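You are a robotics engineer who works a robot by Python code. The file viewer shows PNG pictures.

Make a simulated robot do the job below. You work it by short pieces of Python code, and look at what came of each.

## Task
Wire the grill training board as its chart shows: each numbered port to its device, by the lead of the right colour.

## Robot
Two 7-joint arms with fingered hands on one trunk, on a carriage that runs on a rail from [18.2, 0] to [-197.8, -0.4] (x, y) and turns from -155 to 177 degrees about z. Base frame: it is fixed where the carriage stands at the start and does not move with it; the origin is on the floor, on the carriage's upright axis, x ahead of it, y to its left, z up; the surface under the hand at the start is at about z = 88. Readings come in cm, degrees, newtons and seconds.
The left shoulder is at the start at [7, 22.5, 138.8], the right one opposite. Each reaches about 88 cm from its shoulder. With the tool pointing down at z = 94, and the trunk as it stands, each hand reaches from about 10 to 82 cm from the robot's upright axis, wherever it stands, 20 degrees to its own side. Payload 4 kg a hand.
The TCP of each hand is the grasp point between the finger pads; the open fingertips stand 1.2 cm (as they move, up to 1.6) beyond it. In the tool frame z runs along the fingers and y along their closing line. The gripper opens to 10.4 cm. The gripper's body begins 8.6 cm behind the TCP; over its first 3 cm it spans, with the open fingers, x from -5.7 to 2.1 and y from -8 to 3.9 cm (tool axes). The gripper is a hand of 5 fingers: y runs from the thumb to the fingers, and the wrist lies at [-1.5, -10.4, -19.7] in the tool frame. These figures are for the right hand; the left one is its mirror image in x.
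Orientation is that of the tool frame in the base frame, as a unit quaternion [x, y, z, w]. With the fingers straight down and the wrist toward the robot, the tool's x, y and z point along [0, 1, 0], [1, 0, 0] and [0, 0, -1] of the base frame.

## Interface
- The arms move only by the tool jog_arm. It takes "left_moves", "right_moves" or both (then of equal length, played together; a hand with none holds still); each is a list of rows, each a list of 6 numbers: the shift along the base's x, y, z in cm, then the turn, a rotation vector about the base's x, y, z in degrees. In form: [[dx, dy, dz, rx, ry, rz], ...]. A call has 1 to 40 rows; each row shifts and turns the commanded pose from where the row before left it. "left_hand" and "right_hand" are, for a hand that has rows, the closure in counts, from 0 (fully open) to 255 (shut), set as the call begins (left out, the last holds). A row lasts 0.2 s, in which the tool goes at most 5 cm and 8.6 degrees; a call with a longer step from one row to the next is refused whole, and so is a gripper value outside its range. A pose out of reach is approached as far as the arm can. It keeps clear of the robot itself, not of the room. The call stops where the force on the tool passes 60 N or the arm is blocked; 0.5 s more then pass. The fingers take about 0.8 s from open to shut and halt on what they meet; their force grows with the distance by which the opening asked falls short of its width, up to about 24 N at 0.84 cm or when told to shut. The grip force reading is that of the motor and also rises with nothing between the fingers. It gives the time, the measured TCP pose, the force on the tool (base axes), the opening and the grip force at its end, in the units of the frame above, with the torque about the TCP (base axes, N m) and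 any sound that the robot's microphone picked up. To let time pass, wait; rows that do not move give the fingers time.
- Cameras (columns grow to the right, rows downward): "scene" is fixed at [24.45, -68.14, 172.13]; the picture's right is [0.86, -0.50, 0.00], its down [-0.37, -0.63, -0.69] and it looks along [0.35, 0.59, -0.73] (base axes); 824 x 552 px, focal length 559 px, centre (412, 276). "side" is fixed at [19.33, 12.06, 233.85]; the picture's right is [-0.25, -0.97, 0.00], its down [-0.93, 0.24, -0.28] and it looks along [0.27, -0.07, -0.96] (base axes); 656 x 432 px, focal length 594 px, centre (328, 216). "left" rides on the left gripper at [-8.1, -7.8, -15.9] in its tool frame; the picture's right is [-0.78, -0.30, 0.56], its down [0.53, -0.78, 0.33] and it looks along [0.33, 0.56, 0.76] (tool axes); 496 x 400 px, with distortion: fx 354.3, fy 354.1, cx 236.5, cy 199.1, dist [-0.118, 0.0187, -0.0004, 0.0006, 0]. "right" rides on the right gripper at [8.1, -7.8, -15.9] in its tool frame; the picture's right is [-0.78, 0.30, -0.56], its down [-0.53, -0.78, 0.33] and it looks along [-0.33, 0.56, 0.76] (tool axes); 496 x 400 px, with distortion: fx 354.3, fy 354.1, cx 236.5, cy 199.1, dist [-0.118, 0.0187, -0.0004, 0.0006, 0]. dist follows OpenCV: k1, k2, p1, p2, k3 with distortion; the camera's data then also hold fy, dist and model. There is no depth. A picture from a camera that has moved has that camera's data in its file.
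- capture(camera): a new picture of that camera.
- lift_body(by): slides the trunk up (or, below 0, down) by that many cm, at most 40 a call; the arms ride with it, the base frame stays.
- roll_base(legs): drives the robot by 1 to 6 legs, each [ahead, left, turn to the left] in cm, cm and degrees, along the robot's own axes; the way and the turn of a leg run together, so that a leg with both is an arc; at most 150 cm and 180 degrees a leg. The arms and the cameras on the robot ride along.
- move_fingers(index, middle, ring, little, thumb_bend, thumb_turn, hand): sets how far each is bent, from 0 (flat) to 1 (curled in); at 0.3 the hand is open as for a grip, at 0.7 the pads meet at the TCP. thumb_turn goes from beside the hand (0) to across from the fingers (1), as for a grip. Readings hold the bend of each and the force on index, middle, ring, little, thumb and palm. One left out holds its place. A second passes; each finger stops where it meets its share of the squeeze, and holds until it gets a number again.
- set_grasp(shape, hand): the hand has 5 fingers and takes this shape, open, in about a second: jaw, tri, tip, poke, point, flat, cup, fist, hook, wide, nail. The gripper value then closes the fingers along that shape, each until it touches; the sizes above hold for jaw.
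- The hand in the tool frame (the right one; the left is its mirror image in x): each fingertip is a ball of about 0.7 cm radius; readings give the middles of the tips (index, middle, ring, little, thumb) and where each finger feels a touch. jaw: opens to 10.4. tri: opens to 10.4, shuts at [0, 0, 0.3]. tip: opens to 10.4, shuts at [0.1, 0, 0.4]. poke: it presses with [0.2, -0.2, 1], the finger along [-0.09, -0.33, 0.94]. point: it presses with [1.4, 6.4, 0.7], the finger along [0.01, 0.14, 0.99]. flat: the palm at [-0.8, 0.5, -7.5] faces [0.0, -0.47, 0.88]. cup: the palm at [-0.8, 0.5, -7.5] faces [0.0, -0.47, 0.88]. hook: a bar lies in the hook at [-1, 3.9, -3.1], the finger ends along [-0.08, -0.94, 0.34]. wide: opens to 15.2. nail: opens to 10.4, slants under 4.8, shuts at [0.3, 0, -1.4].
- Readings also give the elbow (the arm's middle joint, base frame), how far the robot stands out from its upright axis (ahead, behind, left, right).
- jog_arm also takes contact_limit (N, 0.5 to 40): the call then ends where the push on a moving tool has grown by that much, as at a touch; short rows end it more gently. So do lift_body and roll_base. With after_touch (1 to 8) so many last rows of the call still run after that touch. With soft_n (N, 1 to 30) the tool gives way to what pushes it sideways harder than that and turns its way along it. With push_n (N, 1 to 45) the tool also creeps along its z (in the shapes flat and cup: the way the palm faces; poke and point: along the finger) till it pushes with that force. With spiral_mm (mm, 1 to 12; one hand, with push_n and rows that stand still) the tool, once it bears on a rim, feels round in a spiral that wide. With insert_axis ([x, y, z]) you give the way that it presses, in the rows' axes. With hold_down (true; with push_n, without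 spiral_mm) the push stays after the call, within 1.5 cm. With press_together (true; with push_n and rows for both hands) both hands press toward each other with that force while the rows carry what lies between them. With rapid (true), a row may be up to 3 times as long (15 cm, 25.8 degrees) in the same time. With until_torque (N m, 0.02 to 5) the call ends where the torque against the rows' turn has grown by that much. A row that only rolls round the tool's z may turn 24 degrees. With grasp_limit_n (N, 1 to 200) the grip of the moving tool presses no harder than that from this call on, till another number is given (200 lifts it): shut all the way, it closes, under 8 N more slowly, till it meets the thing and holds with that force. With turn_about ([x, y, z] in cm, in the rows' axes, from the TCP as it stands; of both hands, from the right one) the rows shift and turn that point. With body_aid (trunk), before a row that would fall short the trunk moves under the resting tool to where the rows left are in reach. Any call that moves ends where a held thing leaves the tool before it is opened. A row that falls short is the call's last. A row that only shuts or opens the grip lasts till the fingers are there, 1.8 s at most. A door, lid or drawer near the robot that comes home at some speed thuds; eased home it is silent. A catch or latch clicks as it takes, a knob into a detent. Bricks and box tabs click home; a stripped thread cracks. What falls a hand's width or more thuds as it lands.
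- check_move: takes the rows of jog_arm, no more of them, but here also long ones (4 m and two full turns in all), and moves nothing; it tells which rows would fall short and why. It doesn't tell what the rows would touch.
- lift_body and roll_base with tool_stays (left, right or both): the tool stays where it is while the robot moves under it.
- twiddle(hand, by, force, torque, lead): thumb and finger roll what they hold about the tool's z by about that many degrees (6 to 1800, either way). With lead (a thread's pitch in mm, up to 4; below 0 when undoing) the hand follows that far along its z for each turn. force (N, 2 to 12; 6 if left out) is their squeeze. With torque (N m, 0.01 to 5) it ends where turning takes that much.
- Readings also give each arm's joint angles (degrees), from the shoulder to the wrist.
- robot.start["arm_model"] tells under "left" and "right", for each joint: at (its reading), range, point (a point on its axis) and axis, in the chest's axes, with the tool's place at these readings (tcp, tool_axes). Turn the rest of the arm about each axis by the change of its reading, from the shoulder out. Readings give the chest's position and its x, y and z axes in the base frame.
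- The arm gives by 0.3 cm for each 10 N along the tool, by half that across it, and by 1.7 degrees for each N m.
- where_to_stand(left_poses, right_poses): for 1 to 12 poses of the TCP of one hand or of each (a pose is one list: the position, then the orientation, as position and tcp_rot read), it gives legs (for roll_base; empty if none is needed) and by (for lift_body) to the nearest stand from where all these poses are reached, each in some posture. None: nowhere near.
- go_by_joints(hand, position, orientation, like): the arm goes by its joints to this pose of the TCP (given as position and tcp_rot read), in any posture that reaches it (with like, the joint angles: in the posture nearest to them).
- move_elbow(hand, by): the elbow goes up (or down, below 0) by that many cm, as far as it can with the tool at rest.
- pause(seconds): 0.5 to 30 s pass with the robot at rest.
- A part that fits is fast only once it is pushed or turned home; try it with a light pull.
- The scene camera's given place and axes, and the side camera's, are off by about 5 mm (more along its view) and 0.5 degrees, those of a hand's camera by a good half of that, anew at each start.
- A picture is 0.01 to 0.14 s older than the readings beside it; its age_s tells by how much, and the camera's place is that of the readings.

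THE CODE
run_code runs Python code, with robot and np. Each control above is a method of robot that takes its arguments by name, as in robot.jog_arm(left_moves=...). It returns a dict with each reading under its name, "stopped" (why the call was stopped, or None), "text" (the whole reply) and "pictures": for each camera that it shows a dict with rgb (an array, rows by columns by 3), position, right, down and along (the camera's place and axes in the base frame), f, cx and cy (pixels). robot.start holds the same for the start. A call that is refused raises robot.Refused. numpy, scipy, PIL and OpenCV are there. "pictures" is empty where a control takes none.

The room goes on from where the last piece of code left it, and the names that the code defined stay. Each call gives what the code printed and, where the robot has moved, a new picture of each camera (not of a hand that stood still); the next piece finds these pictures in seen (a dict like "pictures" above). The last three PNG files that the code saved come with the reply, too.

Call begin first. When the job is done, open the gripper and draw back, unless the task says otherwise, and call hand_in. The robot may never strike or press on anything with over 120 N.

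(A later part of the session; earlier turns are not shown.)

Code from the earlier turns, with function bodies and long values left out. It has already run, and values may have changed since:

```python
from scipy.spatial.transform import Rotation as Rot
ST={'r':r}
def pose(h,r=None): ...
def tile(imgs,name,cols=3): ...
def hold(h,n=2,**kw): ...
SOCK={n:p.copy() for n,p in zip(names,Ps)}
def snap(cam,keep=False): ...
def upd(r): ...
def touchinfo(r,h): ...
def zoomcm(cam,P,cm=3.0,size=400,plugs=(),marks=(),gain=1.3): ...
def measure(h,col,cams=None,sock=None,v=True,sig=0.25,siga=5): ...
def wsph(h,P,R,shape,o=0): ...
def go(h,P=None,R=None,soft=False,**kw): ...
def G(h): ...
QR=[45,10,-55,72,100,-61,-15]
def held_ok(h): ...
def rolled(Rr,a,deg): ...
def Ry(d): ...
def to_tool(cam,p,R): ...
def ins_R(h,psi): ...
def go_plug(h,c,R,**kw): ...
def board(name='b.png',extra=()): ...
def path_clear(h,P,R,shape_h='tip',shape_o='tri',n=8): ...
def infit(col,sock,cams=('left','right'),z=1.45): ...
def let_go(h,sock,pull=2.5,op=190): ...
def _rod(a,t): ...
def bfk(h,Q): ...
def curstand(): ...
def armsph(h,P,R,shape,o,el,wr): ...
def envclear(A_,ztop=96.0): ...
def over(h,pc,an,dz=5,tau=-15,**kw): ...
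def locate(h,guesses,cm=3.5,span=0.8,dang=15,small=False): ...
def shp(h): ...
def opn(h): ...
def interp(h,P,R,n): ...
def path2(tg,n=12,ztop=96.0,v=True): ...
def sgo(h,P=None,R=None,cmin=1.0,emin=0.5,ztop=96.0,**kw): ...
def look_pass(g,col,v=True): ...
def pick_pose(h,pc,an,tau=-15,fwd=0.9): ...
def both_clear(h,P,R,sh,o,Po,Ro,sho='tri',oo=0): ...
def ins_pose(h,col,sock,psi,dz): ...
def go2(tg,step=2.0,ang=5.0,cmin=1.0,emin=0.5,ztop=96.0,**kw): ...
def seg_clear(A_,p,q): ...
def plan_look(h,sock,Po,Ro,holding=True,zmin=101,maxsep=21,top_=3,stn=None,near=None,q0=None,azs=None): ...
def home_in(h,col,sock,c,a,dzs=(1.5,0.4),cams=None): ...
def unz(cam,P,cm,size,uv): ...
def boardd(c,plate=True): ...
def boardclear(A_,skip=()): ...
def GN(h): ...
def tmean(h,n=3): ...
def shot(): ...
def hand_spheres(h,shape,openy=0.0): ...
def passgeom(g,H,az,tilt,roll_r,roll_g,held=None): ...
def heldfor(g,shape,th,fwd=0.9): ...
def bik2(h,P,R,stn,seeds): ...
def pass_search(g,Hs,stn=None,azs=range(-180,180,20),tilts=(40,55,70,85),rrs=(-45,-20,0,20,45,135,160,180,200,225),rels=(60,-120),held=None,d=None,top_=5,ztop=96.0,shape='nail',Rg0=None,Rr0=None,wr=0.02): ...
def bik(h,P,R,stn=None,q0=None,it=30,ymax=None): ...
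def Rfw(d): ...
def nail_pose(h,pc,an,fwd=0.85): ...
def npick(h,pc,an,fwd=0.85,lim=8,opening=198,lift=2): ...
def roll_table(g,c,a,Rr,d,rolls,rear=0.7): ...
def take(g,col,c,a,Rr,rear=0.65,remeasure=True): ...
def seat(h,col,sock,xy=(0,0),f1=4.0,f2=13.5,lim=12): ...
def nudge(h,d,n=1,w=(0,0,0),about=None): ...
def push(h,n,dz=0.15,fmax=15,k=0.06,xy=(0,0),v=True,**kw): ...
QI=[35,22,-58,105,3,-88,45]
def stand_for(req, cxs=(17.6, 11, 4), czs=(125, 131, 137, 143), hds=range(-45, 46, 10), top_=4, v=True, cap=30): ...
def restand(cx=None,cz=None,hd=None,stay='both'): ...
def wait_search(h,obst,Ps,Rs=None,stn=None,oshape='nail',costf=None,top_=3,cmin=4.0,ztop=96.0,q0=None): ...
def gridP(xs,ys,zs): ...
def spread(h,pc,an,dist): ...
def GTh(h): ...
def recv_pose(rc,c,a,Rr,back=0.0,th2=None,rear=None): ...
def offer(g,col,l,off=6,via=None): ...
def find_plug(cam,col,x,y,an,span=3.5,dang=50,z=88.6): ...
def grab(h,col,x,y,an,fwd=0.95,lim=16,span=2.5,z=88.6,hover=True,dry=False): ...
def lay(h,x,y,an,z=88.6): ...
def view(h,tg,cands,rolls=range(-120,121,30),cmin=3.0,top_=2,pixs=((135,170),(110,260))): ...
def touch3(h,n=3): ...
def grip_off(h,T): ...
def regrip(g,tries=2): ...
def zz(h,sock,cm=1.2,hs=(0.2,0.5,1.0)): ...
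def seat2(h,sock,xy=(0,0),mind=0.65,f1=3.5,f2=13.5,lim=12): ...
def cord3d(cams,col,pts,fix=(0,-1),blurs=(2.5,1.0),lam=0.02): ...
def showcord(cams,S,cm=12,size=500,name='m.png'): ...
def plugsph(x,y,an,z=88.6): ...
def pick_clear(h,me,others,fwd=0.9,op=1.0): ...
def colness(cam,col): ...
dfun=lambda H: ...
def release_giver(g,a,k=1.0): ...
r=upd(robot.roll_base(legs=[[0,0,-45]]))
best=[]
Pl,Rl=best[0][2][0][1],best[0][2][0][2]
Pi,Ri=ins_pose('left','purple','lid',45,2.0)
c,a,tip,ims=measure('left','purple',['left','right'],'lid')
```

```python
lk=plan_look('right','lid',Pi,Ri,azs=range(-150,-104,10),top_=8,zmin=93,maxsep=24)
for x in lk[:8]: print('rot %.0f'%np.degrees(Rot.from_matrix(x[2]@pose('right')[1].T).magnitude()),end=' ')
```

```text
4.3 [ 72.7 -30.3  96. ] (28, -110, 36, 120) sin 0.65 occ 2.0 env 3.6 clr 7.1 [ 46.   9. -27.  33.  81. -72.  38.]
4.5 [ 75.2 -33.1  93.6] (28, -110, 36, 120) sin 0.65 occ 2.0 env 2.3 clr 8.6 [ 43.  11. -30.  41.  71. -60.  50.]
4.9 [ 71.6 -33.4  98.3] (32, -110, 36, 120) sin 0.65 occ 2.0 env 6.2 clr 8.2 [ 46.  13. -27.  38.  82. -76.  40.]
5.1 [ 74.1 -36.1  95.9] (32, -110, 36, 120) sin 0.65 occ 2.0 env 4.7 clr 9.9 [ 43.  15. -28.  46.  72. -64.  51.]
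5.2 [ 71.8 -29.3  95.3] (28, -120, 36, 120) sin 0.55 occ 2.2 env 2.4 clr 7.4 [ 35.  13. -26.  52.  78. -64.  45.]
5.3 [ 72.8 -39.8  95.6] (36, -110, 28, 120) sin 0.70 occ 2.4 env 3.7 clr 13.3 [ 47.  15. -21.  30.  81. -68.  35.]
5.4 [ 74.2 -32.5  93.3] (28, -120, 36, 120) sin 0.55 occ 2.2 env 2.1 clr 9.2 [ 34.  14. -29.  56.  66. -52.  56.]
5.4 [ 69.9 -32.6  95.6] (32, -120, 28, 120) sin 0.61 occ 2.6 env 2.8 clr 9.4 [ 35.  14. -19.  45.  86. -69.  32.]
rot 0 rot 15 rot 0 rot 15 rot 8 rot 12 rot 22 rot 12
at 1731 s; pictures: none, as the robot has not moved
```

```python
Pi,Ri=ins_pose('left','purple','lid',30,2.5)
go2({'left':(Pi,Ri),'right':(lk[2][1],lk[2][2])},step=1.0,ztop=93)
c,a,tip,ims=measure('left','purple',['left','right'],'lid');tile(ims+zz('left','lid',3.0,(1,2,3,4,5)),'m.png',2)
```

```text
path: hands 7.3 (end 7.3) | left marg 26 ely 9 env [ 8.4  3.4  8.1 40.3] | right marg 35 ely -40 env [ 6.4  9.9 20.4 85.9]
left p [ 81.73 -22.79  97.87] z [ 0.12  0.31 -0.94] y [ 0.86 -0.51 -0.05] F [0.0, 0.6, 0.1] w 0.21 gf 4.4 q [48.0, 0.9, -49.6, 60.0, 1.6, -75.3, 30.6] elb [56.4, 6.24, 116.98] stop: None
right p [ 71.51 -33.52  98.36] z [ 0.04  0.99 -0.16] y [ 0.58 -0.16 -0.8 ] F [0.1, 0.6, 0.3] w 0.49 gf 15.8 q [45.6, 12.9, -24.2, 37.8, 79.7, -76.9, 40.3] elb [34.8, -39.86, 116.54] stop: None
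meas tip [ 81.9  -22.22  94.33] axis [ 0.02  0.13 -0.99] ('off', array([0.14, 0.5 , 2.33])) [[9.8, 3.9, 1.9], [14.9, 4.9, 3.7]] nref [1, 3] tool [-0.07  0.04  0.88] [-0.21  0.01  0.98] gf 3.9
at 1734 s; pictures: scene, right, left, side, m.png
```

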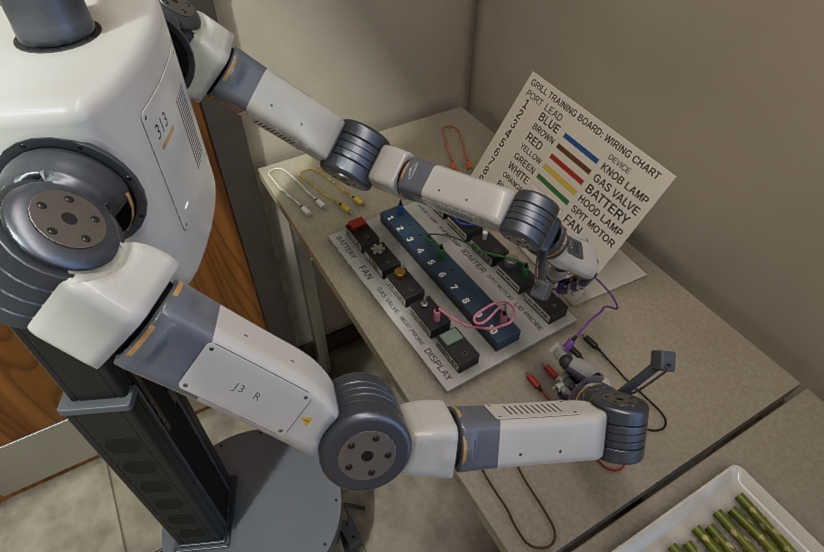

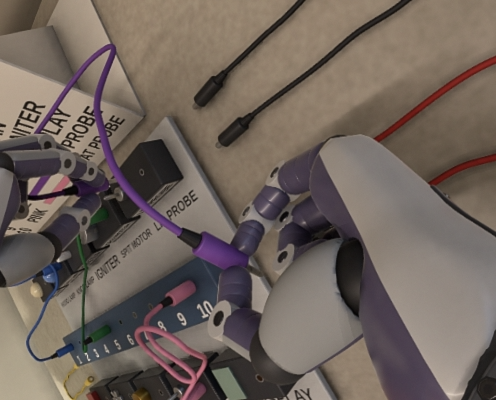

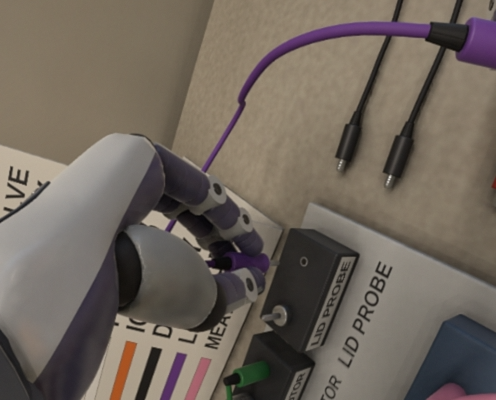

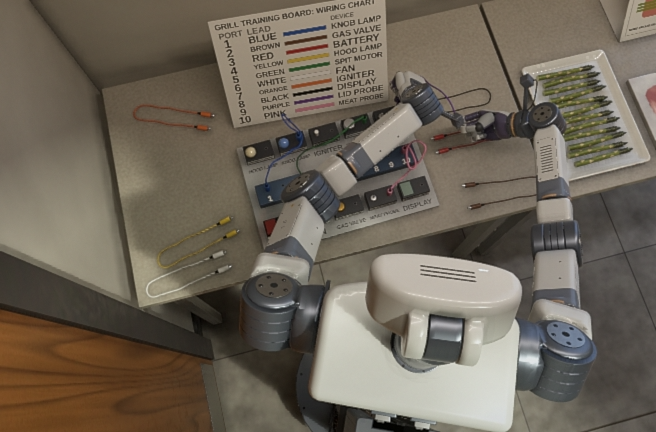

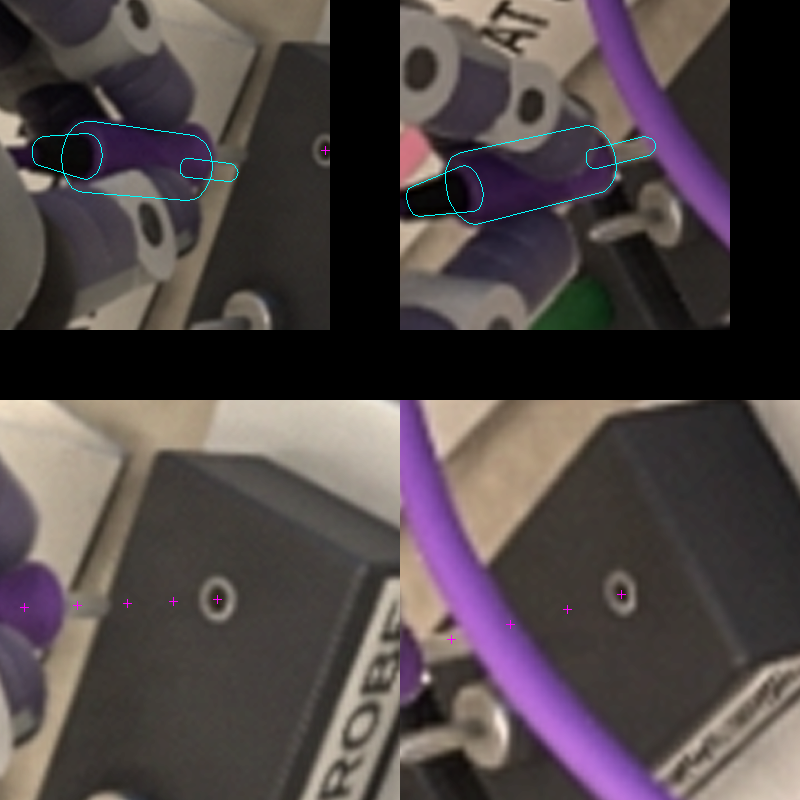

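```python
go('left',pose('left')[0]+[0,0,-1.9],None,step=0.6,v=False);hold('left',2)
print(pose('left')[0]);tile(zz('left','lid',2.0,(0.5,1,2,3)),'m.png',2)
```

```text
[ 81.8  -22.83  95.84]
at 1736 s; pictures: scene, left, side, m.png
```

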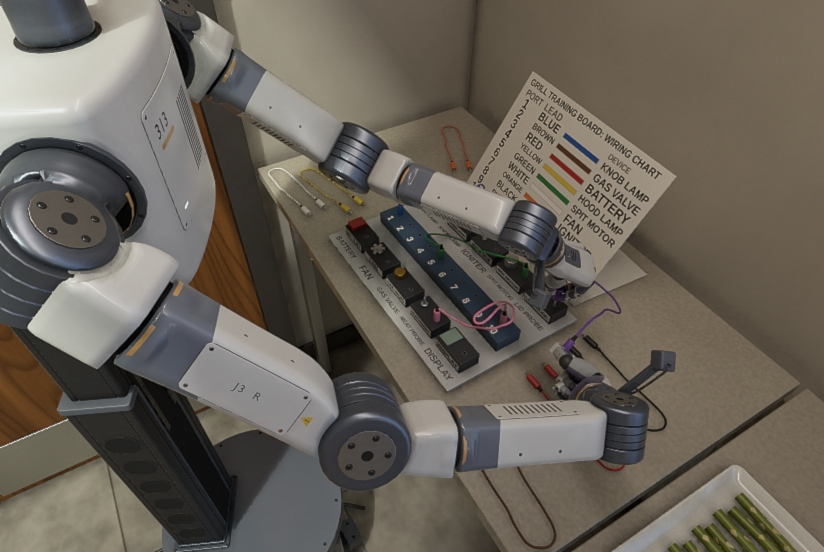

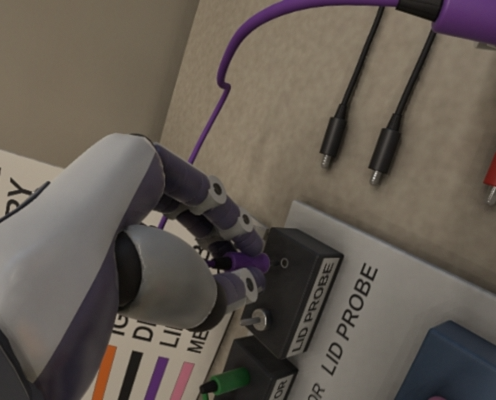

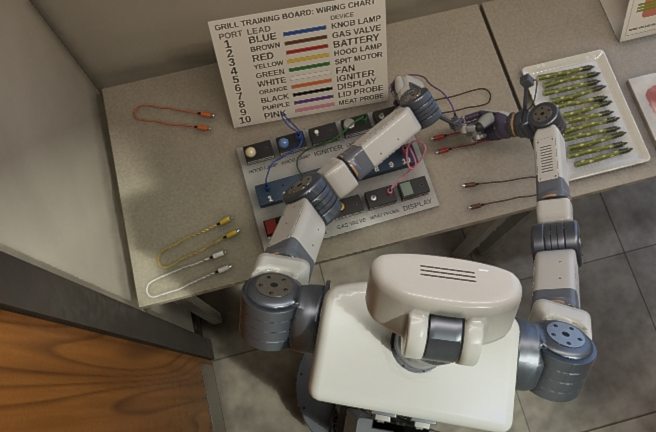

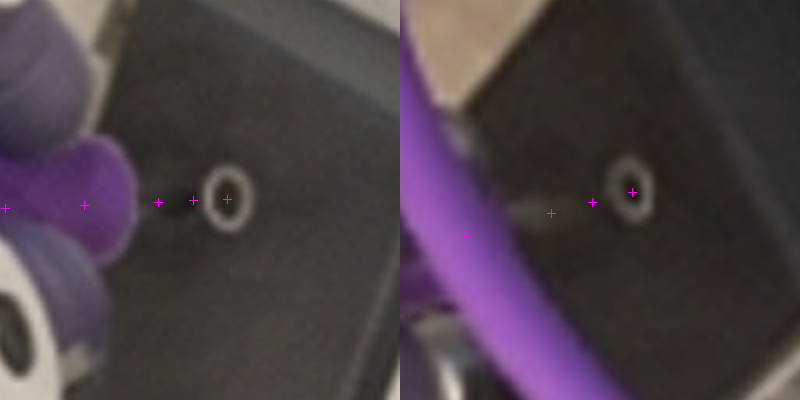

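```python
s=seat2('left','lid',mind=0.75)
tile(zz('left','lid',2.0,()),'m.png',2)
```

```text
entered 1.06 {'left_mean force': [-0.04, -0.09, 4.5], 'left_finger forces': [3.9, 6.6, 0.0, 0.1, 7.7, 0.1], 'left_touch': [[-0.46, 0.38, 0.47], [0.49, 0.54, 0.46], None, None, [0.02, -0.47, 0.34]]}
0 [ 81.64 -22.76  94.51] F [-0.49 -0.86  3.67] ff [6.6, 8.0, 11.7] ty [0.49, 0.55, -0.56]
1 [ 81.71 -22.83  94.43] F [-0.61  0.52  4.99] ff [6.2, 8.8, 12.3] ty [0.55, 0.5, -0.55]
2 [ 81.7  -22.84  94.39] F [-0.28  0.14  7.13] ff [6.0, 9.3, 12.8] ty [0.45, 0.55, -0.5]
3 [ 81.66 -22.81  94.4 ] F [-0.03  0.22  8.15] ff [5.8, 9.8, 13.2] ty [0.47, 0.49, -0.51]
4 [ 81.67 -22.83  94.35] F [-0.16  2.01 10.31] ff [5.6, 10.4, 14.0] ty [0.51, 0.51, -0.5]
5 [ 81.56 -22.81  94.31] F [ 0.17  0.69 10.75] ff [6.5, 10.7, 13.4] ty [0.42, 0.55, -0.49]
6 [ 81.69 -22.93  94.2 ] F [-0.18  1.55 12.33] ff [5.9, 11.4, 14.3] ty [0.35, 0.51, -0.51]
7 [ 81.61 -22.85  94.18] F [-0.08  0.78 13.15] ff [6.7, 11.4, 14.5] ty [0.43, 0.51, -0.49]
  >> heard: snap
8 [ 81.68 -22.64  93.79] F [ 0.44 -0.2   9.87] ff [7.5, 11.1, 13.7] ty [0.37, 0.49, -0.51]
snap travel 2.05
at 1755 s; pictures: scene, left, side, m.png
```

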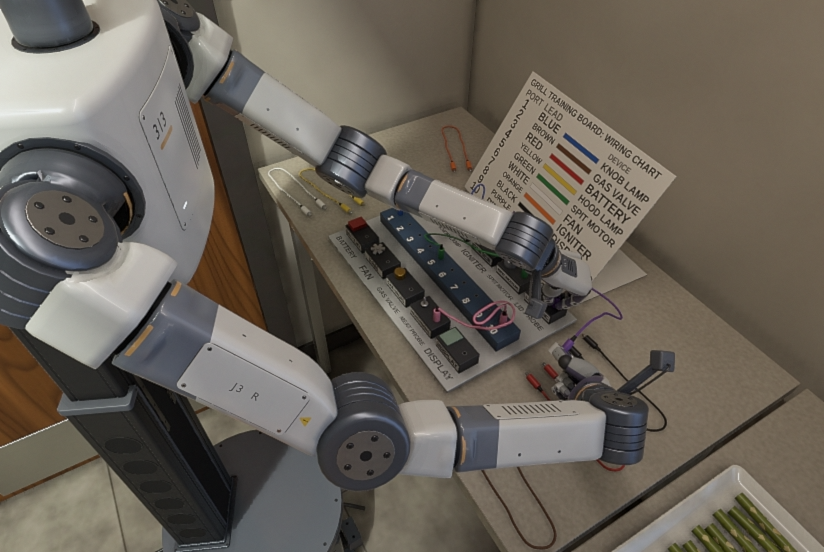

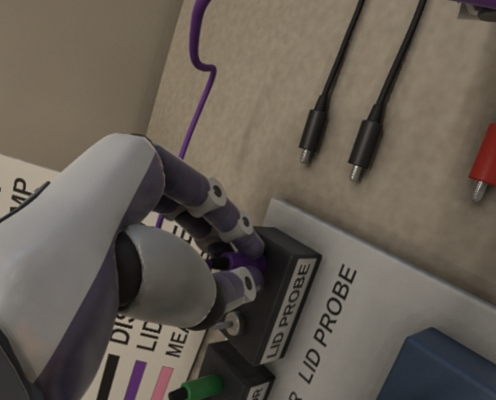

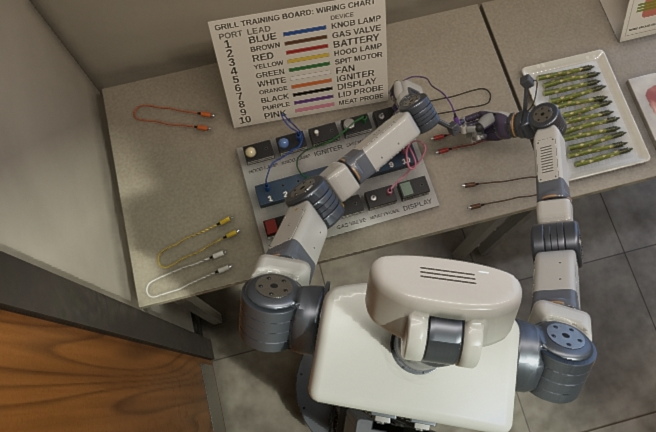

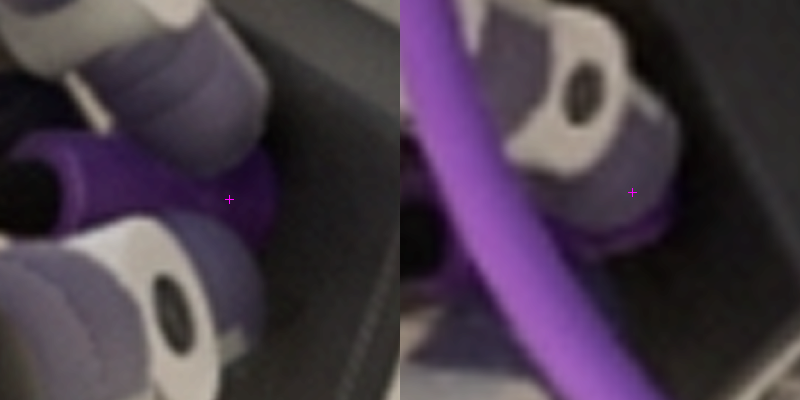

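```python
print(let_go('left','lid'));print(touchinfo(ST['r'],'left'))
tile([zoomcm(snap(n),SOCK['lid']+[1,-1,5],9,500) for n in('left','right','scene')],'m.png')
```

```text
pull [-0.43, -2.68, -2.99] rose 0.02 gf 11.8
open 2.7 [0.0, 0.0, 0.0, 0.0, 0.0, 0.0]
[ 81.68 -22.63  97.93] None
True
{'left_finger forces': [0.0, 0.0, 0.0, 0.1, 0.1, 0.0]}
at 1764 s; pictures: scene, left, side, m.png
```

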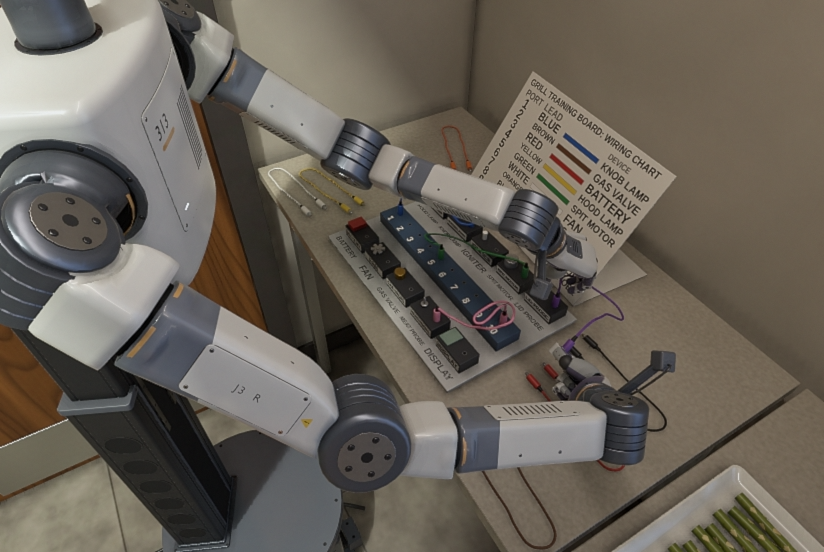

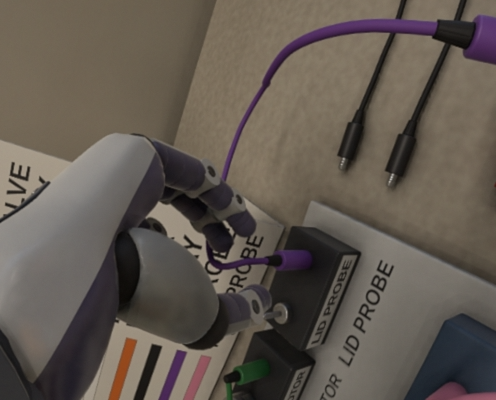

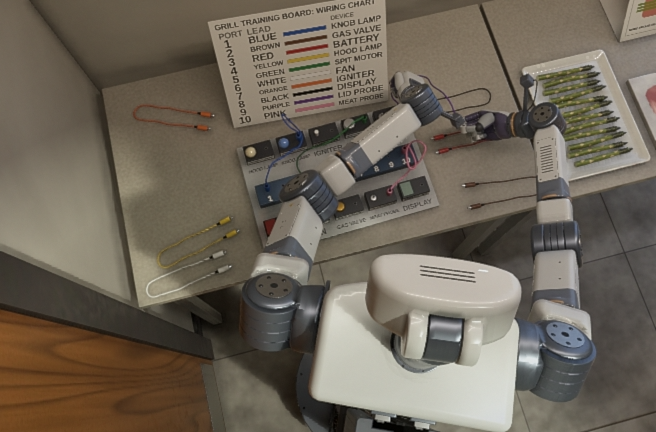

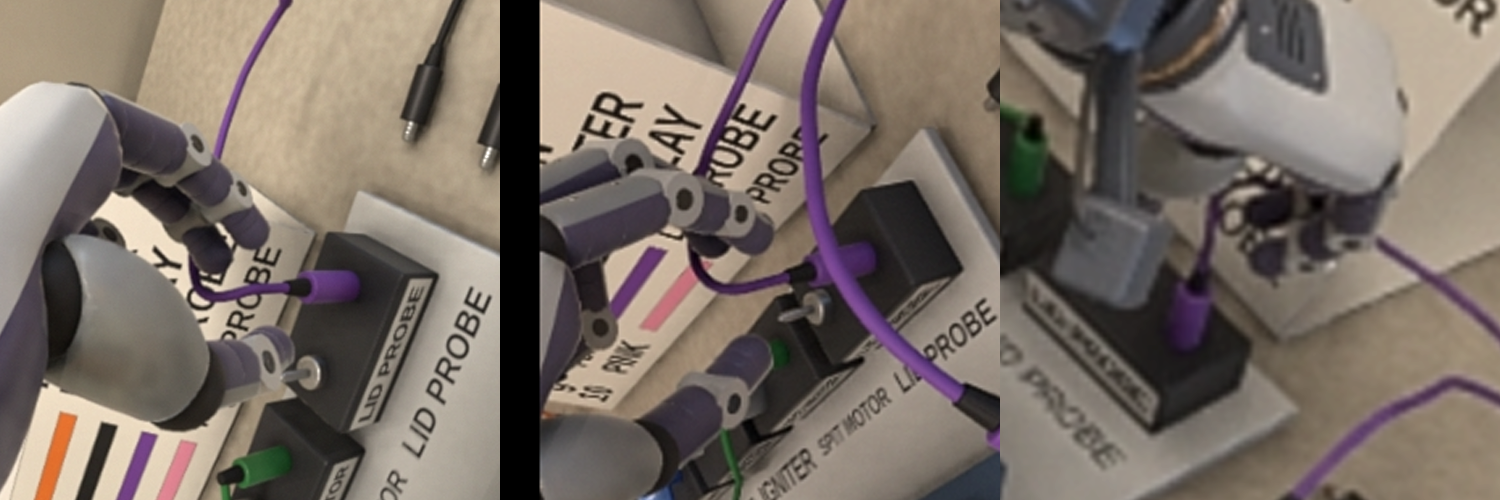

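```python
go('left',pose('left')[0]+[-2.5,-0.8,1.5],None,step=0.7,v=False,contact_limit=3)
go('left',pose('left')[0]+[-1.5,0,6],None,step=1.0,v=False,contact_limit=3)
sgo('left',[74,-12,112],None,v=False)
c,a,tip,ims=measure('right','purple',['right','left'])
tile(ims+[zoomcm(snap('scene'),np.array([78,-26,95.]),14,330)],'m.png')
dfun=lambda H: np.array([82,-30,97.])-H
out=pass_search('right',[(x,y,z) for x in(70,74) for y in(-30,-26,-22) for z in(103,106)],azs=range(-180,-59,20),tilts=(50,65),rrs=(-20,0,20,35),rels=(-127,),d=dfun,Rg0=pose('right')[1],Rr0=pose('left')[1],top_=8,ztop=98)
```

```text
path: hands 12.1 (end 22.4) | left marg 9 ely 17 env [16.   8.  14.5 31.6]
meas tip [ 70.46 -34.55  97.59] axis [-0.73  0.06 -0.68]  [[24.4, 5.8, 3.4], [0.0, 0.0, 0.0]] nref [3, 5] tool [ 1.29 -0.24 -1.21] [-0.98  0.11  0.14] gf 15.9
2.0 (array([ 74., -30., 106.]), -140, 50, 20, 147) marg 30 env 7.4 ley 11 cord 6 far 2.2 rot 39 61 [ 59.  26. -63.  73.  69. -64.  66.] [ 41.   7. -28.  71.  62. -60. -14.]
2.0 (array([ 70., -30., 103.]), -180, 50, 0, 127) marg 26 env 5.1 ley 5 cord 0 far 2.2 rot 28 74 [ 46.  33. -57.  88.  61. -60. 100.] [ 63.   3. -59.  39.  95. -72. -35.]
2.0 (array([ 70., -30., 106.]), -180, 50, 0, 127) marg 28 env 7.9 ley 6 cord 0 far 2.2 rot 28 74 [ 48.  34. -57.  90.  62. -63. 102.] [ 65.   5. -59.  44.  95. -73. -31.]
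2.2 (array([ 74., -30., 106.]), -120, 50, 35, 162) marg 34 env 6.3 ley 15 cord 1 far 2.2 rot 51 59 [ 57.  27. -63.  76.  65. -59.  54.] [ 32.  11. -31.  84.  51. -44.  -5.]
2.3 (array([ 70., -30., 103.]), -160, 50, 20, 147) marg 35 env 4.6 ley 12 cord -1 far 2.2 rot 39 74 [ 46.  31. -57.  91.  48. -66.  96.] [ 51.  12. -51.  58.  94. -59. -36.]
2.3 (array([ 70., -30., 106.]), -160, 50, 20, 147) marg 37 env 7.4 ley 12 cord -4 far 2.2 rot 39 74 [ 49.  32. -57.  93.  50. -69.  97.] [ 53.  14. -51.  62.  94. -60. -32.]
2.3 (array([ 74., -30., 103.]), -160, 50, 20, 147) marg 31 env 4.6 ley 9 cord -4 far 2.2 rot 39 74 [ 50.  25. -59.  81.  50. -64.  93.] [ 56.   8. -48.  44.  97. -63. -45.]
2.3 (array([ 74., -30., 106.]), -160, 50, 20, 147) marg 33 env 7.4 ley 10 cord -7 far 2.2 rot 39 74 [ 53.  27. -59.  84.  51. -67.  94.] [ 57.  10. -49.  49.  97. -63. -40.]
at 1771 s; pictures: scene, left, side, m.png
```

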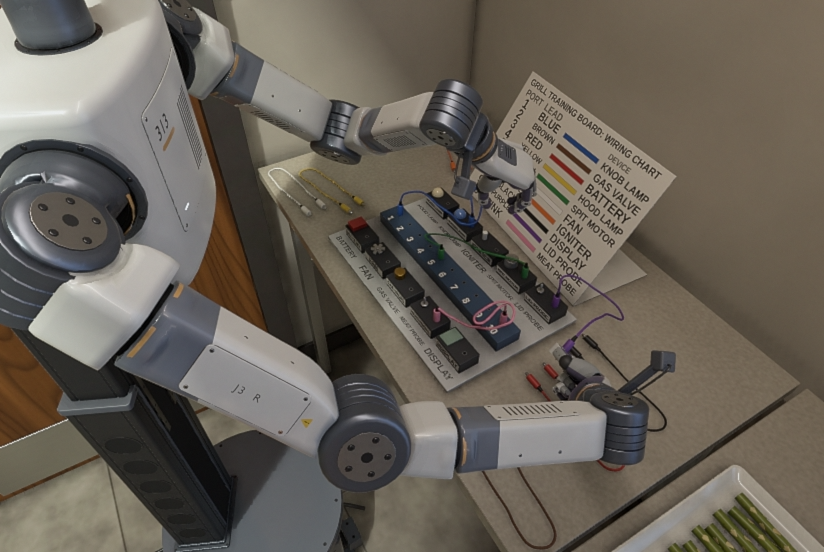

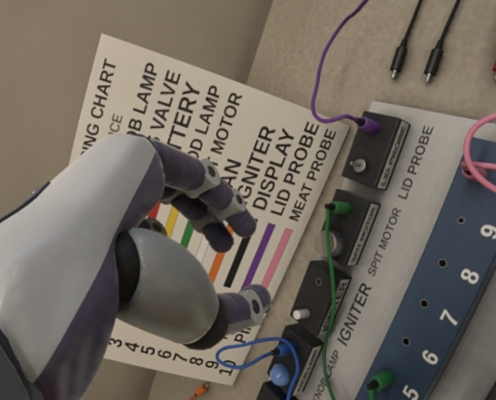

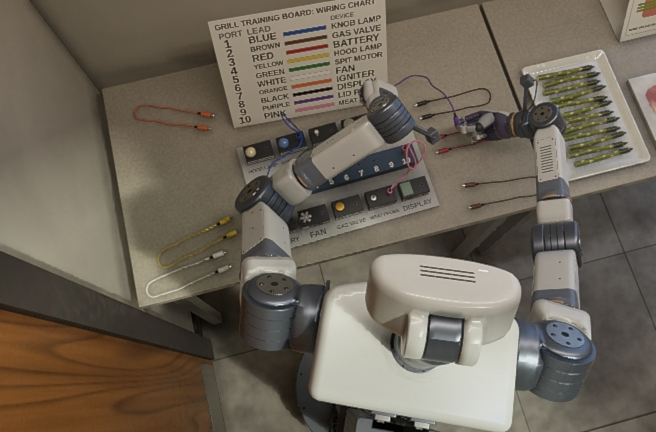

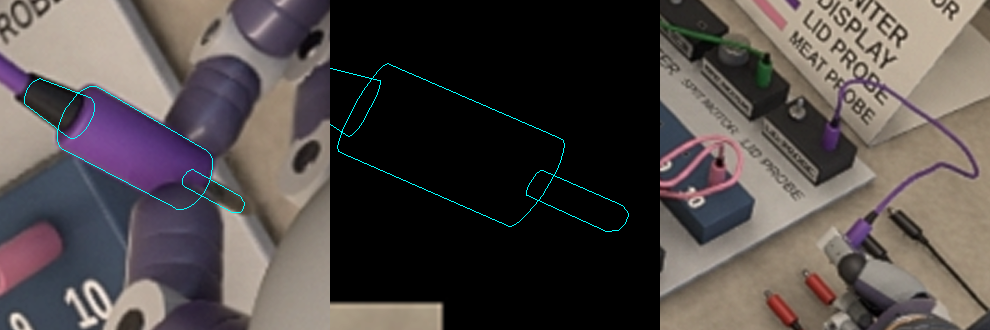

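```python
l=(np.array([70,-30,105.]),-170,50,10,137)
a,Pg,Rg,Pr,Rr=passgeom('right',*l)
sgo('left',Pr-13*Rr[:,2]+[0,3,0],Rr,left_hand=183,grasp_limit_n=6)
c,a,Rr=offer('right','purple',l)
```

```text
path: hands 17.1 (end 17.1) | left marg 7 ely 17 env [20.7 12.7 19.  32.2]
left p [ 76.23 -24.76 117.  ] z [-0.46 -0.15 -0.88] y [ 0.06 -0.99  0.14] F [0.0, -0.2, 0.3] w 2.96 gf 0.0 q [61.3, 6.6, -25.7, 52.6, 76.0, -89.3, -29.7] elb [62.01, 8.16, 123.66] stop: None
path: hands 13.1 (end 13.1) | right marg 36 ely -40 env [ 6.3 10.4 20.5 85.5]
path: hands 7.6 (end 7.6) | right marg 35 ely -41 env [11.3 10.7 22.6 84. ]
right p [ 69.39 -29.27 103.58] z [ 0.23  0.74 -0.63] y [ 0.48 -0.65 -0.59] F [0.0, -0.1, -1.2] w 0.51 gf 16.1 q [36.3, 23.0, -37.6, 90.7, 45.1, -76.5, 89.4] elb [27.62, -42.77, 113.62] stop: None
right gf 15.8 touch [[0.25, 0.44, -1.22], None, None, None, [0.44, -0.63, -1.37]]
path: hands 3.3 (end 3.3) | left marg 26 ely 8 env [21.5 13.5 18.3 40.5]
left p [ 73.33 -28.93 110.82] z [-0.45 -0.14 -0.88] y [ 0.05 -0.99  0.13] F [0.3, 0.3, 0.2] w 2.96 gf 0.0 q [57.2, 1.7, -28.3, 49.3, 72.8, -82.6, -32.9] elb [59.87, 5.68, 121.33] stop: None
meas tip [ 67.8  -30.52 103.81] axis [-0.89 -0.19 -0.41]  [[19.1, 6.8, 3.6], [12.9, 2.8, 2.6]] nref [3, 1] tool [ 1.25  0.09 -1.22] [-0.99 -0.06 -0.08] gf 16.0
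c [ 70.21 -30.   104.92] cord [ 0.3   0.31 -0.9 ] 0.92 angle to rear 92
-20 clr 0.02 cord -5 66 marg 22 | -10 clr 0.07 cord -15 66 marg 23 | 0 clr 0.09 cord -26 68 marg 22 | 10 clr 0.16 cord -37 70 marg 21 | 20 clr 0.21 cord -47 72 marg 4 |
at 1783 s; pictures: scene, right, left, side, m.png
```

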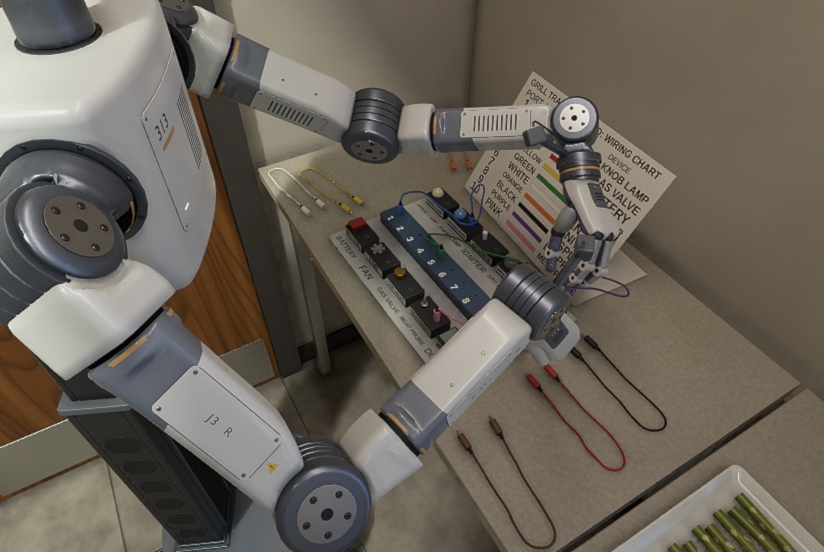

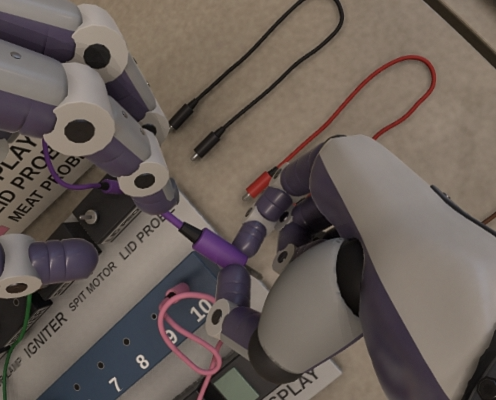

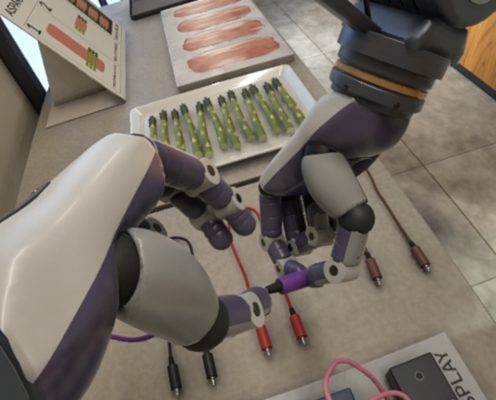

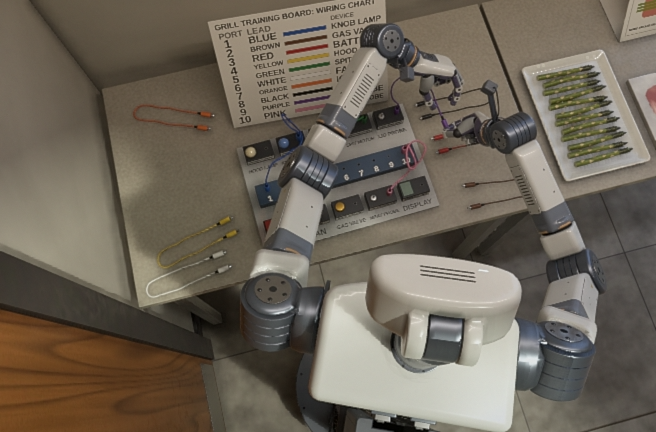

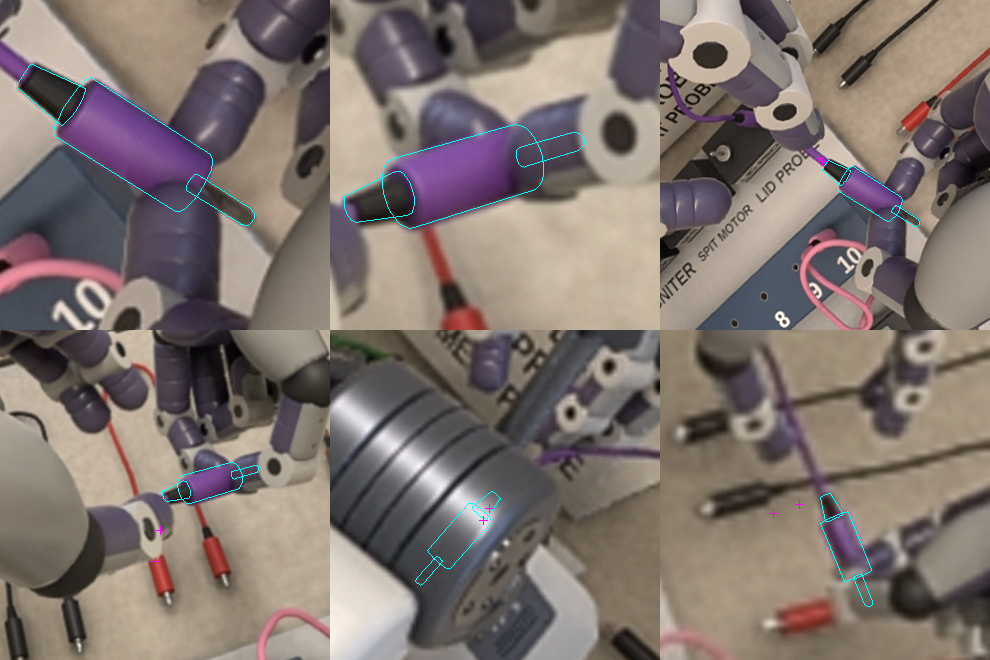

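```python
P_,R_=recv_pose('left',c,a,rolled(Rr,a,-3),rear=0.6);sgo('left',P_-5*R_[:,2],R_,v=False)
ok,c,a,ims=take('right','purple',c,a,rolled(Rr,a,-3),rear=0.6);print(ok);tile(ims,'m.png')
print(regrip('right') if ok else None)
```

```text
path: hands 3.3 (end 4.6) | left marg 23 ely 6 env [19.6 11.7 11.5 42.9]
meas tip [ 67.69 -30.62 103.62] axis [-0.85 -0.26 -0.46]  [[20.7, 5.0, 3.7], [11.0, 2.3, 2.2]] nref [4, 0] tool [ 1.04 -0.06 -1.17] [-1.    0.03 -0.09] gf 16.1
moved [-0.22  0.08 -0.05]
clr 0.09
closed [4.0, 1.7, 0.0, 0.1, 6.6, 0.0] [[-0.59, 0.34, 0.49], [0.51, 0.17, 0.13], None, None, [-0.09, -0.74, 0.31]] giver [14.9, 0.0, 0.0, 0.0, 12.3, 0.0] [[0.66, 0.45, -1.25], None, None, None, [0.46, -0.68, -1.14]]
True
touch [[-0.61, 0.39, 0.51], [0.48, 0.26, 0.23], [-0.13, -0.71, 0.3]] centre [ 0.02 -0.08] mid-index -0.13
True
at 1797 s; pictures: scene, left, side, m.png
```

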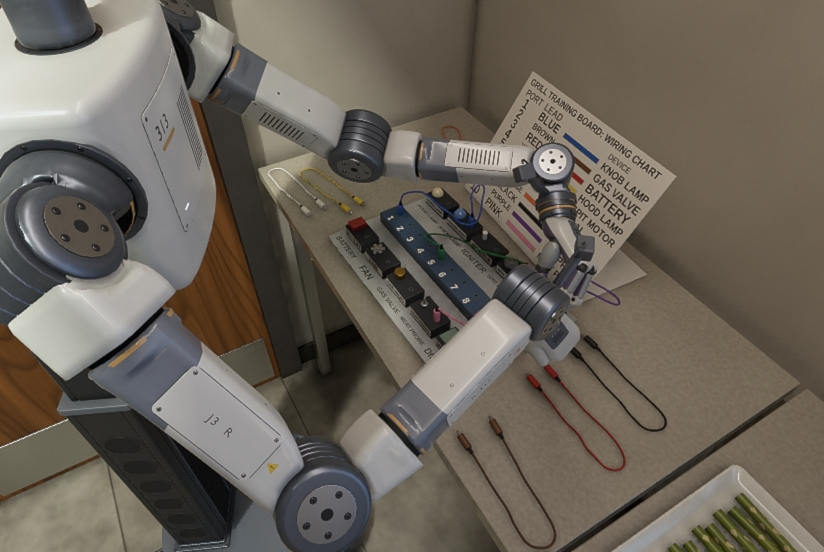

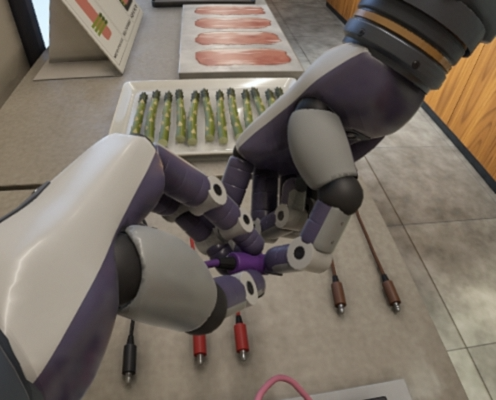

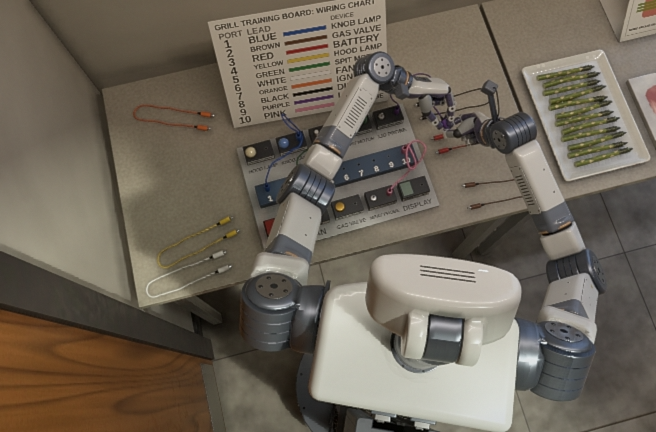

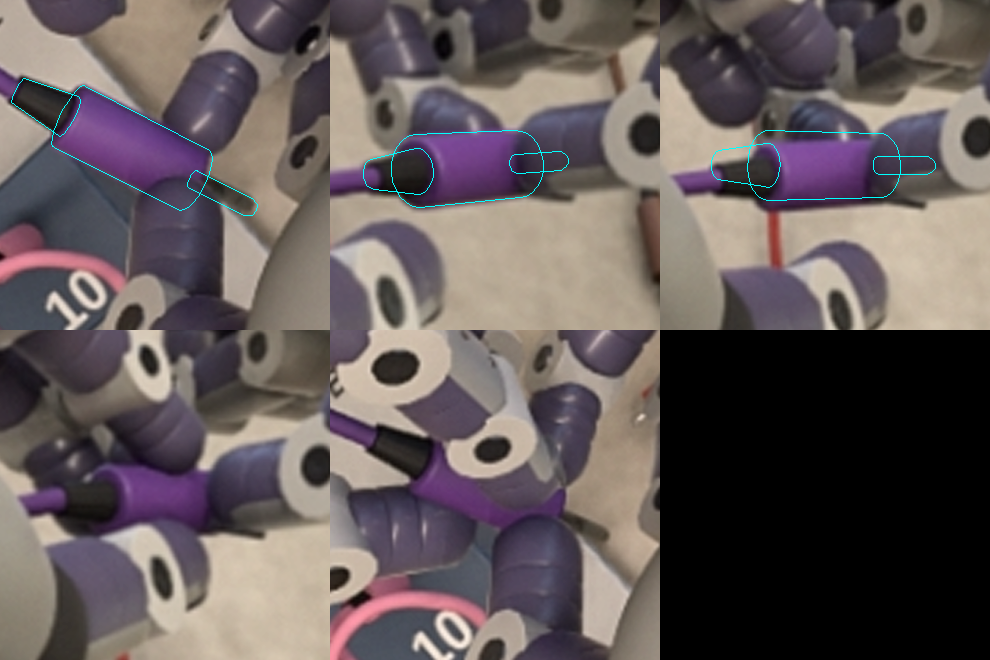

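```python
release_giver('right',a)
c,a,tip,ims=measure('left','purple',['left','right']);tile(ims,'m.png')
for psi in (0,20,45,70,90,110):
    P_,R_=ins_pose('left','purple','p9',psi,-1.4)
    print(psi,[boardclear(wsph('left',P_,R_,'tri',o),skip=['strip'])[0] for o in(0.1,0.8)],bik('left',P_,R_,None,QI,it=40)['marg'])
```

```text
[('p10_p', 11.74), ('table', 14.29), ('table', 16.04)] [13.4, 14.3, 16.0]
released 6.0 [3.7, 2.6, 0.0, 0.0, 5.9, 0.0] [[-0.61, 0.41, 0.53], [0.52, 0.27, 0.17], None, None, [-0.1, -0.69, 0.27]]
held 5.8 [3.9, 2.6, 0.1, 0.0, 5.8, 0.1] [[-0.59, 0.32, 0.46], [0.45, 0.32, 0.26], None, None, [-0.08, -0.54, 0.31]]
meas tip [ 67.99 -30.73 103.35] axis [-0.79 -0.27 -0.55]  [[12.0, 4.2, 0.5], [16.9, 6.8, 1.3]] nref [0, 3] tool [-0.35  0.23  0.88] [-0.28  0.01  0.96] gf 5.6
0 [('p10_p', 1.84), ('p10_p', 2.18)] [14.42]
20 [('p10_p', 1.05), ('p10_p', 1.21)] [24.49]
45 [('p10_p', 0.11), ('p10_p', 0.02)] [40.34]
70 [('p10_p', 0.18), ('p10_p', -0.25)] [48.08]
90 [('p10_p', 0.58), ('p10_p', 0.14)] [51.01]
110 [('p10_p', 0.62), ('p10_p', 0.27)] [57.07]
at 1802 s; pictures: scene, right, side, m.png
```

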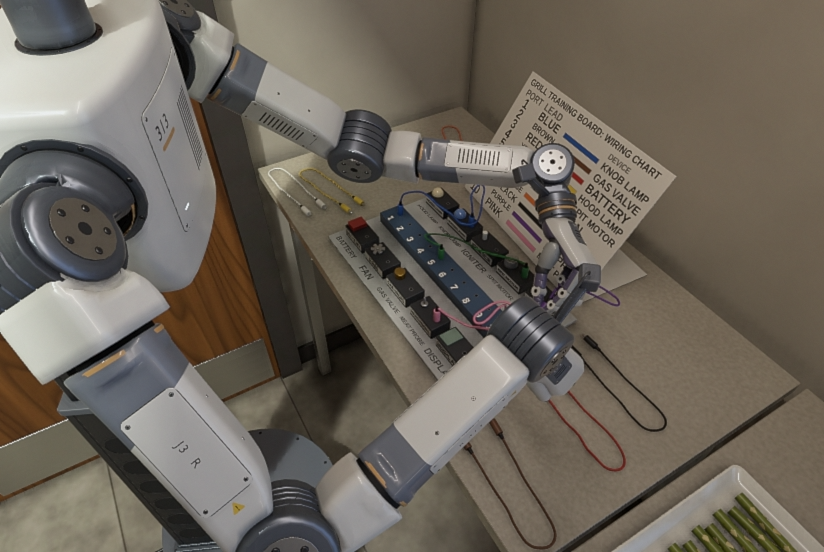

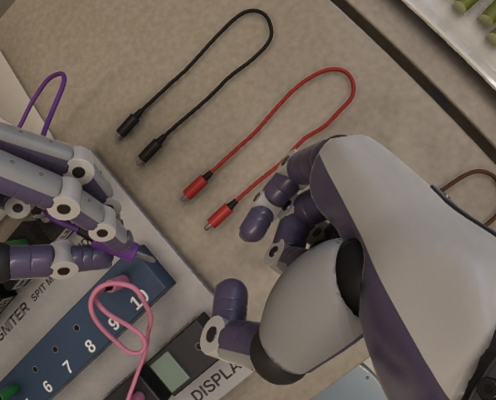

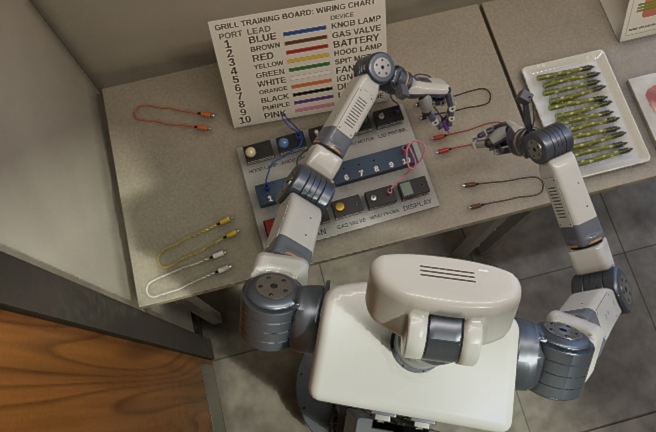

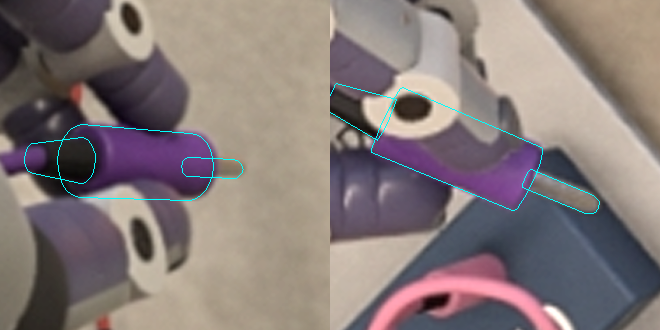

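```python
Pi,Ri=ins_pose('left','purple','p9',15,2.0)
res={}
for stn in [None,(11,141,-30),(17.5,135,-30)]:
    print(stn,bik('left',Pi,Ri,stn,QI,it=40)['marg'])
    res[stn]=plan_look('right','p9',Pi,Ri,holding=False,azs=(-75,-65,-55,-110,180,170),top_=5,stn=stn,zmin=95)
```

```text
None [17.]
4.3 [ 67.8 -29.1  95.6] (28, -75, 36, 120) sin 0.73 occ 2.1 env 2.2 clr 8.1 [ 51.  13. -46.  42.  76. -86.  62.]
4.8 [ 68.7 -32.2  97.9] (32, -75, 36, 120) sin 0.73 occ 2.1 env 6.0 clr 9.7 [ 56.  13. -46.  36.  77. -89.  58.]
5.2 [ 57.1 -20.1 100.5] (32, 170, 12, 30) sin 0.84 occ 3.3 env 2.4 clr 4.9 [  2.  32. -61. 108. -95. -39.  98.]
5.5 [ 52.3 -21.   98.3] (36, 170, 12, 60) sin 0.84 occ 3.3 env 4.3 clr 9.4 [ -12.   29.  -53.  104. -112.  -48.  136.]
5.5 [ 69.5 -35.4 100.3] (36, -75, 36, 120) sin 0.73 occ 2.1 env 9.4 clr 11.2 [ 61.  12. -45.  27.  77. -91.  53.]
(11, 141, -30) [25.84]
5.2 [ 57.1 -20.1 100.5] (32, 170, 12, 30) sin 0.84 occ 3.3 env 2.4 clr 4.9 [  11.   20.  -62.   92. -102.  -32.  107.]
5.5 [ 52.3 -21.   98.3] (36, 170, 12, 60) sin 0.84 occ 3.3 env 4.3 clr 9.4 [   1.   19.  -58.   89. -113.  -43.  141.]
5.5 [ 51.8 -21.   96.2] (36, 170, 12, 30) sin 0.84 occ 3.3 env 3.3 clr 9.7 [  3.  23. -59.  99. -77. -33.  90.]
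5.6 [ 51.6 -20.   95.6] (36, 170, 20, 60) sin 0.78 occ 2.8 env 3.5 clr 10.3 [ -5.  16. -47. 101. -64. -27.  96.]
5.7 [ 52.  -21.   97.4] (36, 170, 20, 90) sin 0.78 occ 2.8 env 3.9 clr 9.6 [  -6.   12.  -49.   92. -100.  -41.  149.]
(17.5, 135, -30) [10.07]
4.3 [ 67.8 -29.1  95.6] (28, -75, 36, 120) sin 0.73 occ 2.1 env 2.2 clr 7.9 [ 57.   6. -49.  37.  76. -88.  62.]
4.9 [ 68.7 -32.2  97.9] (32, -75, 36, 120) sin 0.73 occ 2.1 env 6.0 clr 9.1 [ 62.   5. -48.  29.  77. -91.  57.]
5.2 [ 57.1 -20.1 100.5] (32, 170, 12, 30) sin 0.84 occ 3.3 env 2.4 clr 4.9 [  5.  30. -62. 112. -87. -34.  89.]
5.5 [ 52.3 -21.   98.3] (36, 170, 12, 60) sin 0.84 occ 3.3 env 4.3 clr 9.4 [ -10.   27.  -52.  109. -110.  -39.  131.]
5.5 [ 51.8 -21.   96.2] (36, 170, 12, 30) sin 0.84 occ 3.3 env 3.3 clr 9.7 [ -0.  34. -63. 118. -69. -42.  81.]
at 1802 s; pictures: none, as the robot has not moved
```

```python
Pl,Rl=res[None][1][1],res[None][1][2]
Pi,Ri=ins_pose('left','purple','p9',18,2.0)
sgo('right',[64,-41,105],None,v=False)
sgo('left',[71,-22,107],None,step=1.5,v=False)
sgo('left',Pi+[0,1.0,6],Ri,step=1.5,ang=4,v=False);held_ok('left')
sgo('right',Pl+[0,-1,0.5],Rl,v=False)
go('left',Pi+[0,0,0.5],Ri,step=1.0,v=False)
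c,a,tip,ims=measure('left','purple',['left','right'],'p9');tile(ims+zz('left','p9',3.0,(1,2,3,4,5)),'m.png',2)
```

```text
path: hands 6.3 (end 10.9) | right marg 36 ely -46 env [15.6 14.  30.3 88.7]
path: hands 10.9 (end 17.1) | left marg 25 ely 15 env [15.8  8.5 14.5 34.1]
path: hands 13.2 (end 13.2) | left marg 11 ely 19 env [14.3  6.3 15.5 29.7]
left gf 5.6 touch [[-0.57, 0.59, 0.49], [0.49, 0.19, 0.24], None, None, [-0.13, -0.58, 0.38]]
path: hands 11.8 (end 11.8) | right marg 26 ely -41 env [ 7.1  8.8 22.3 86.5]
meas tip [ 70.48 -16.94  94.72] axis [ 0.04  0.14 -0.99] ('off', array([-0.11,  0.49,  2.72])) [[12.3, 5.3, 0.9], [11.2, 3.5, 0.8]] nref [3, 3] tool [-0.4   0.04  0.63] [-0.14  0.    0.99] gf 6.0
at 1818 s; pictures: scene, right, left, side, m.png
```

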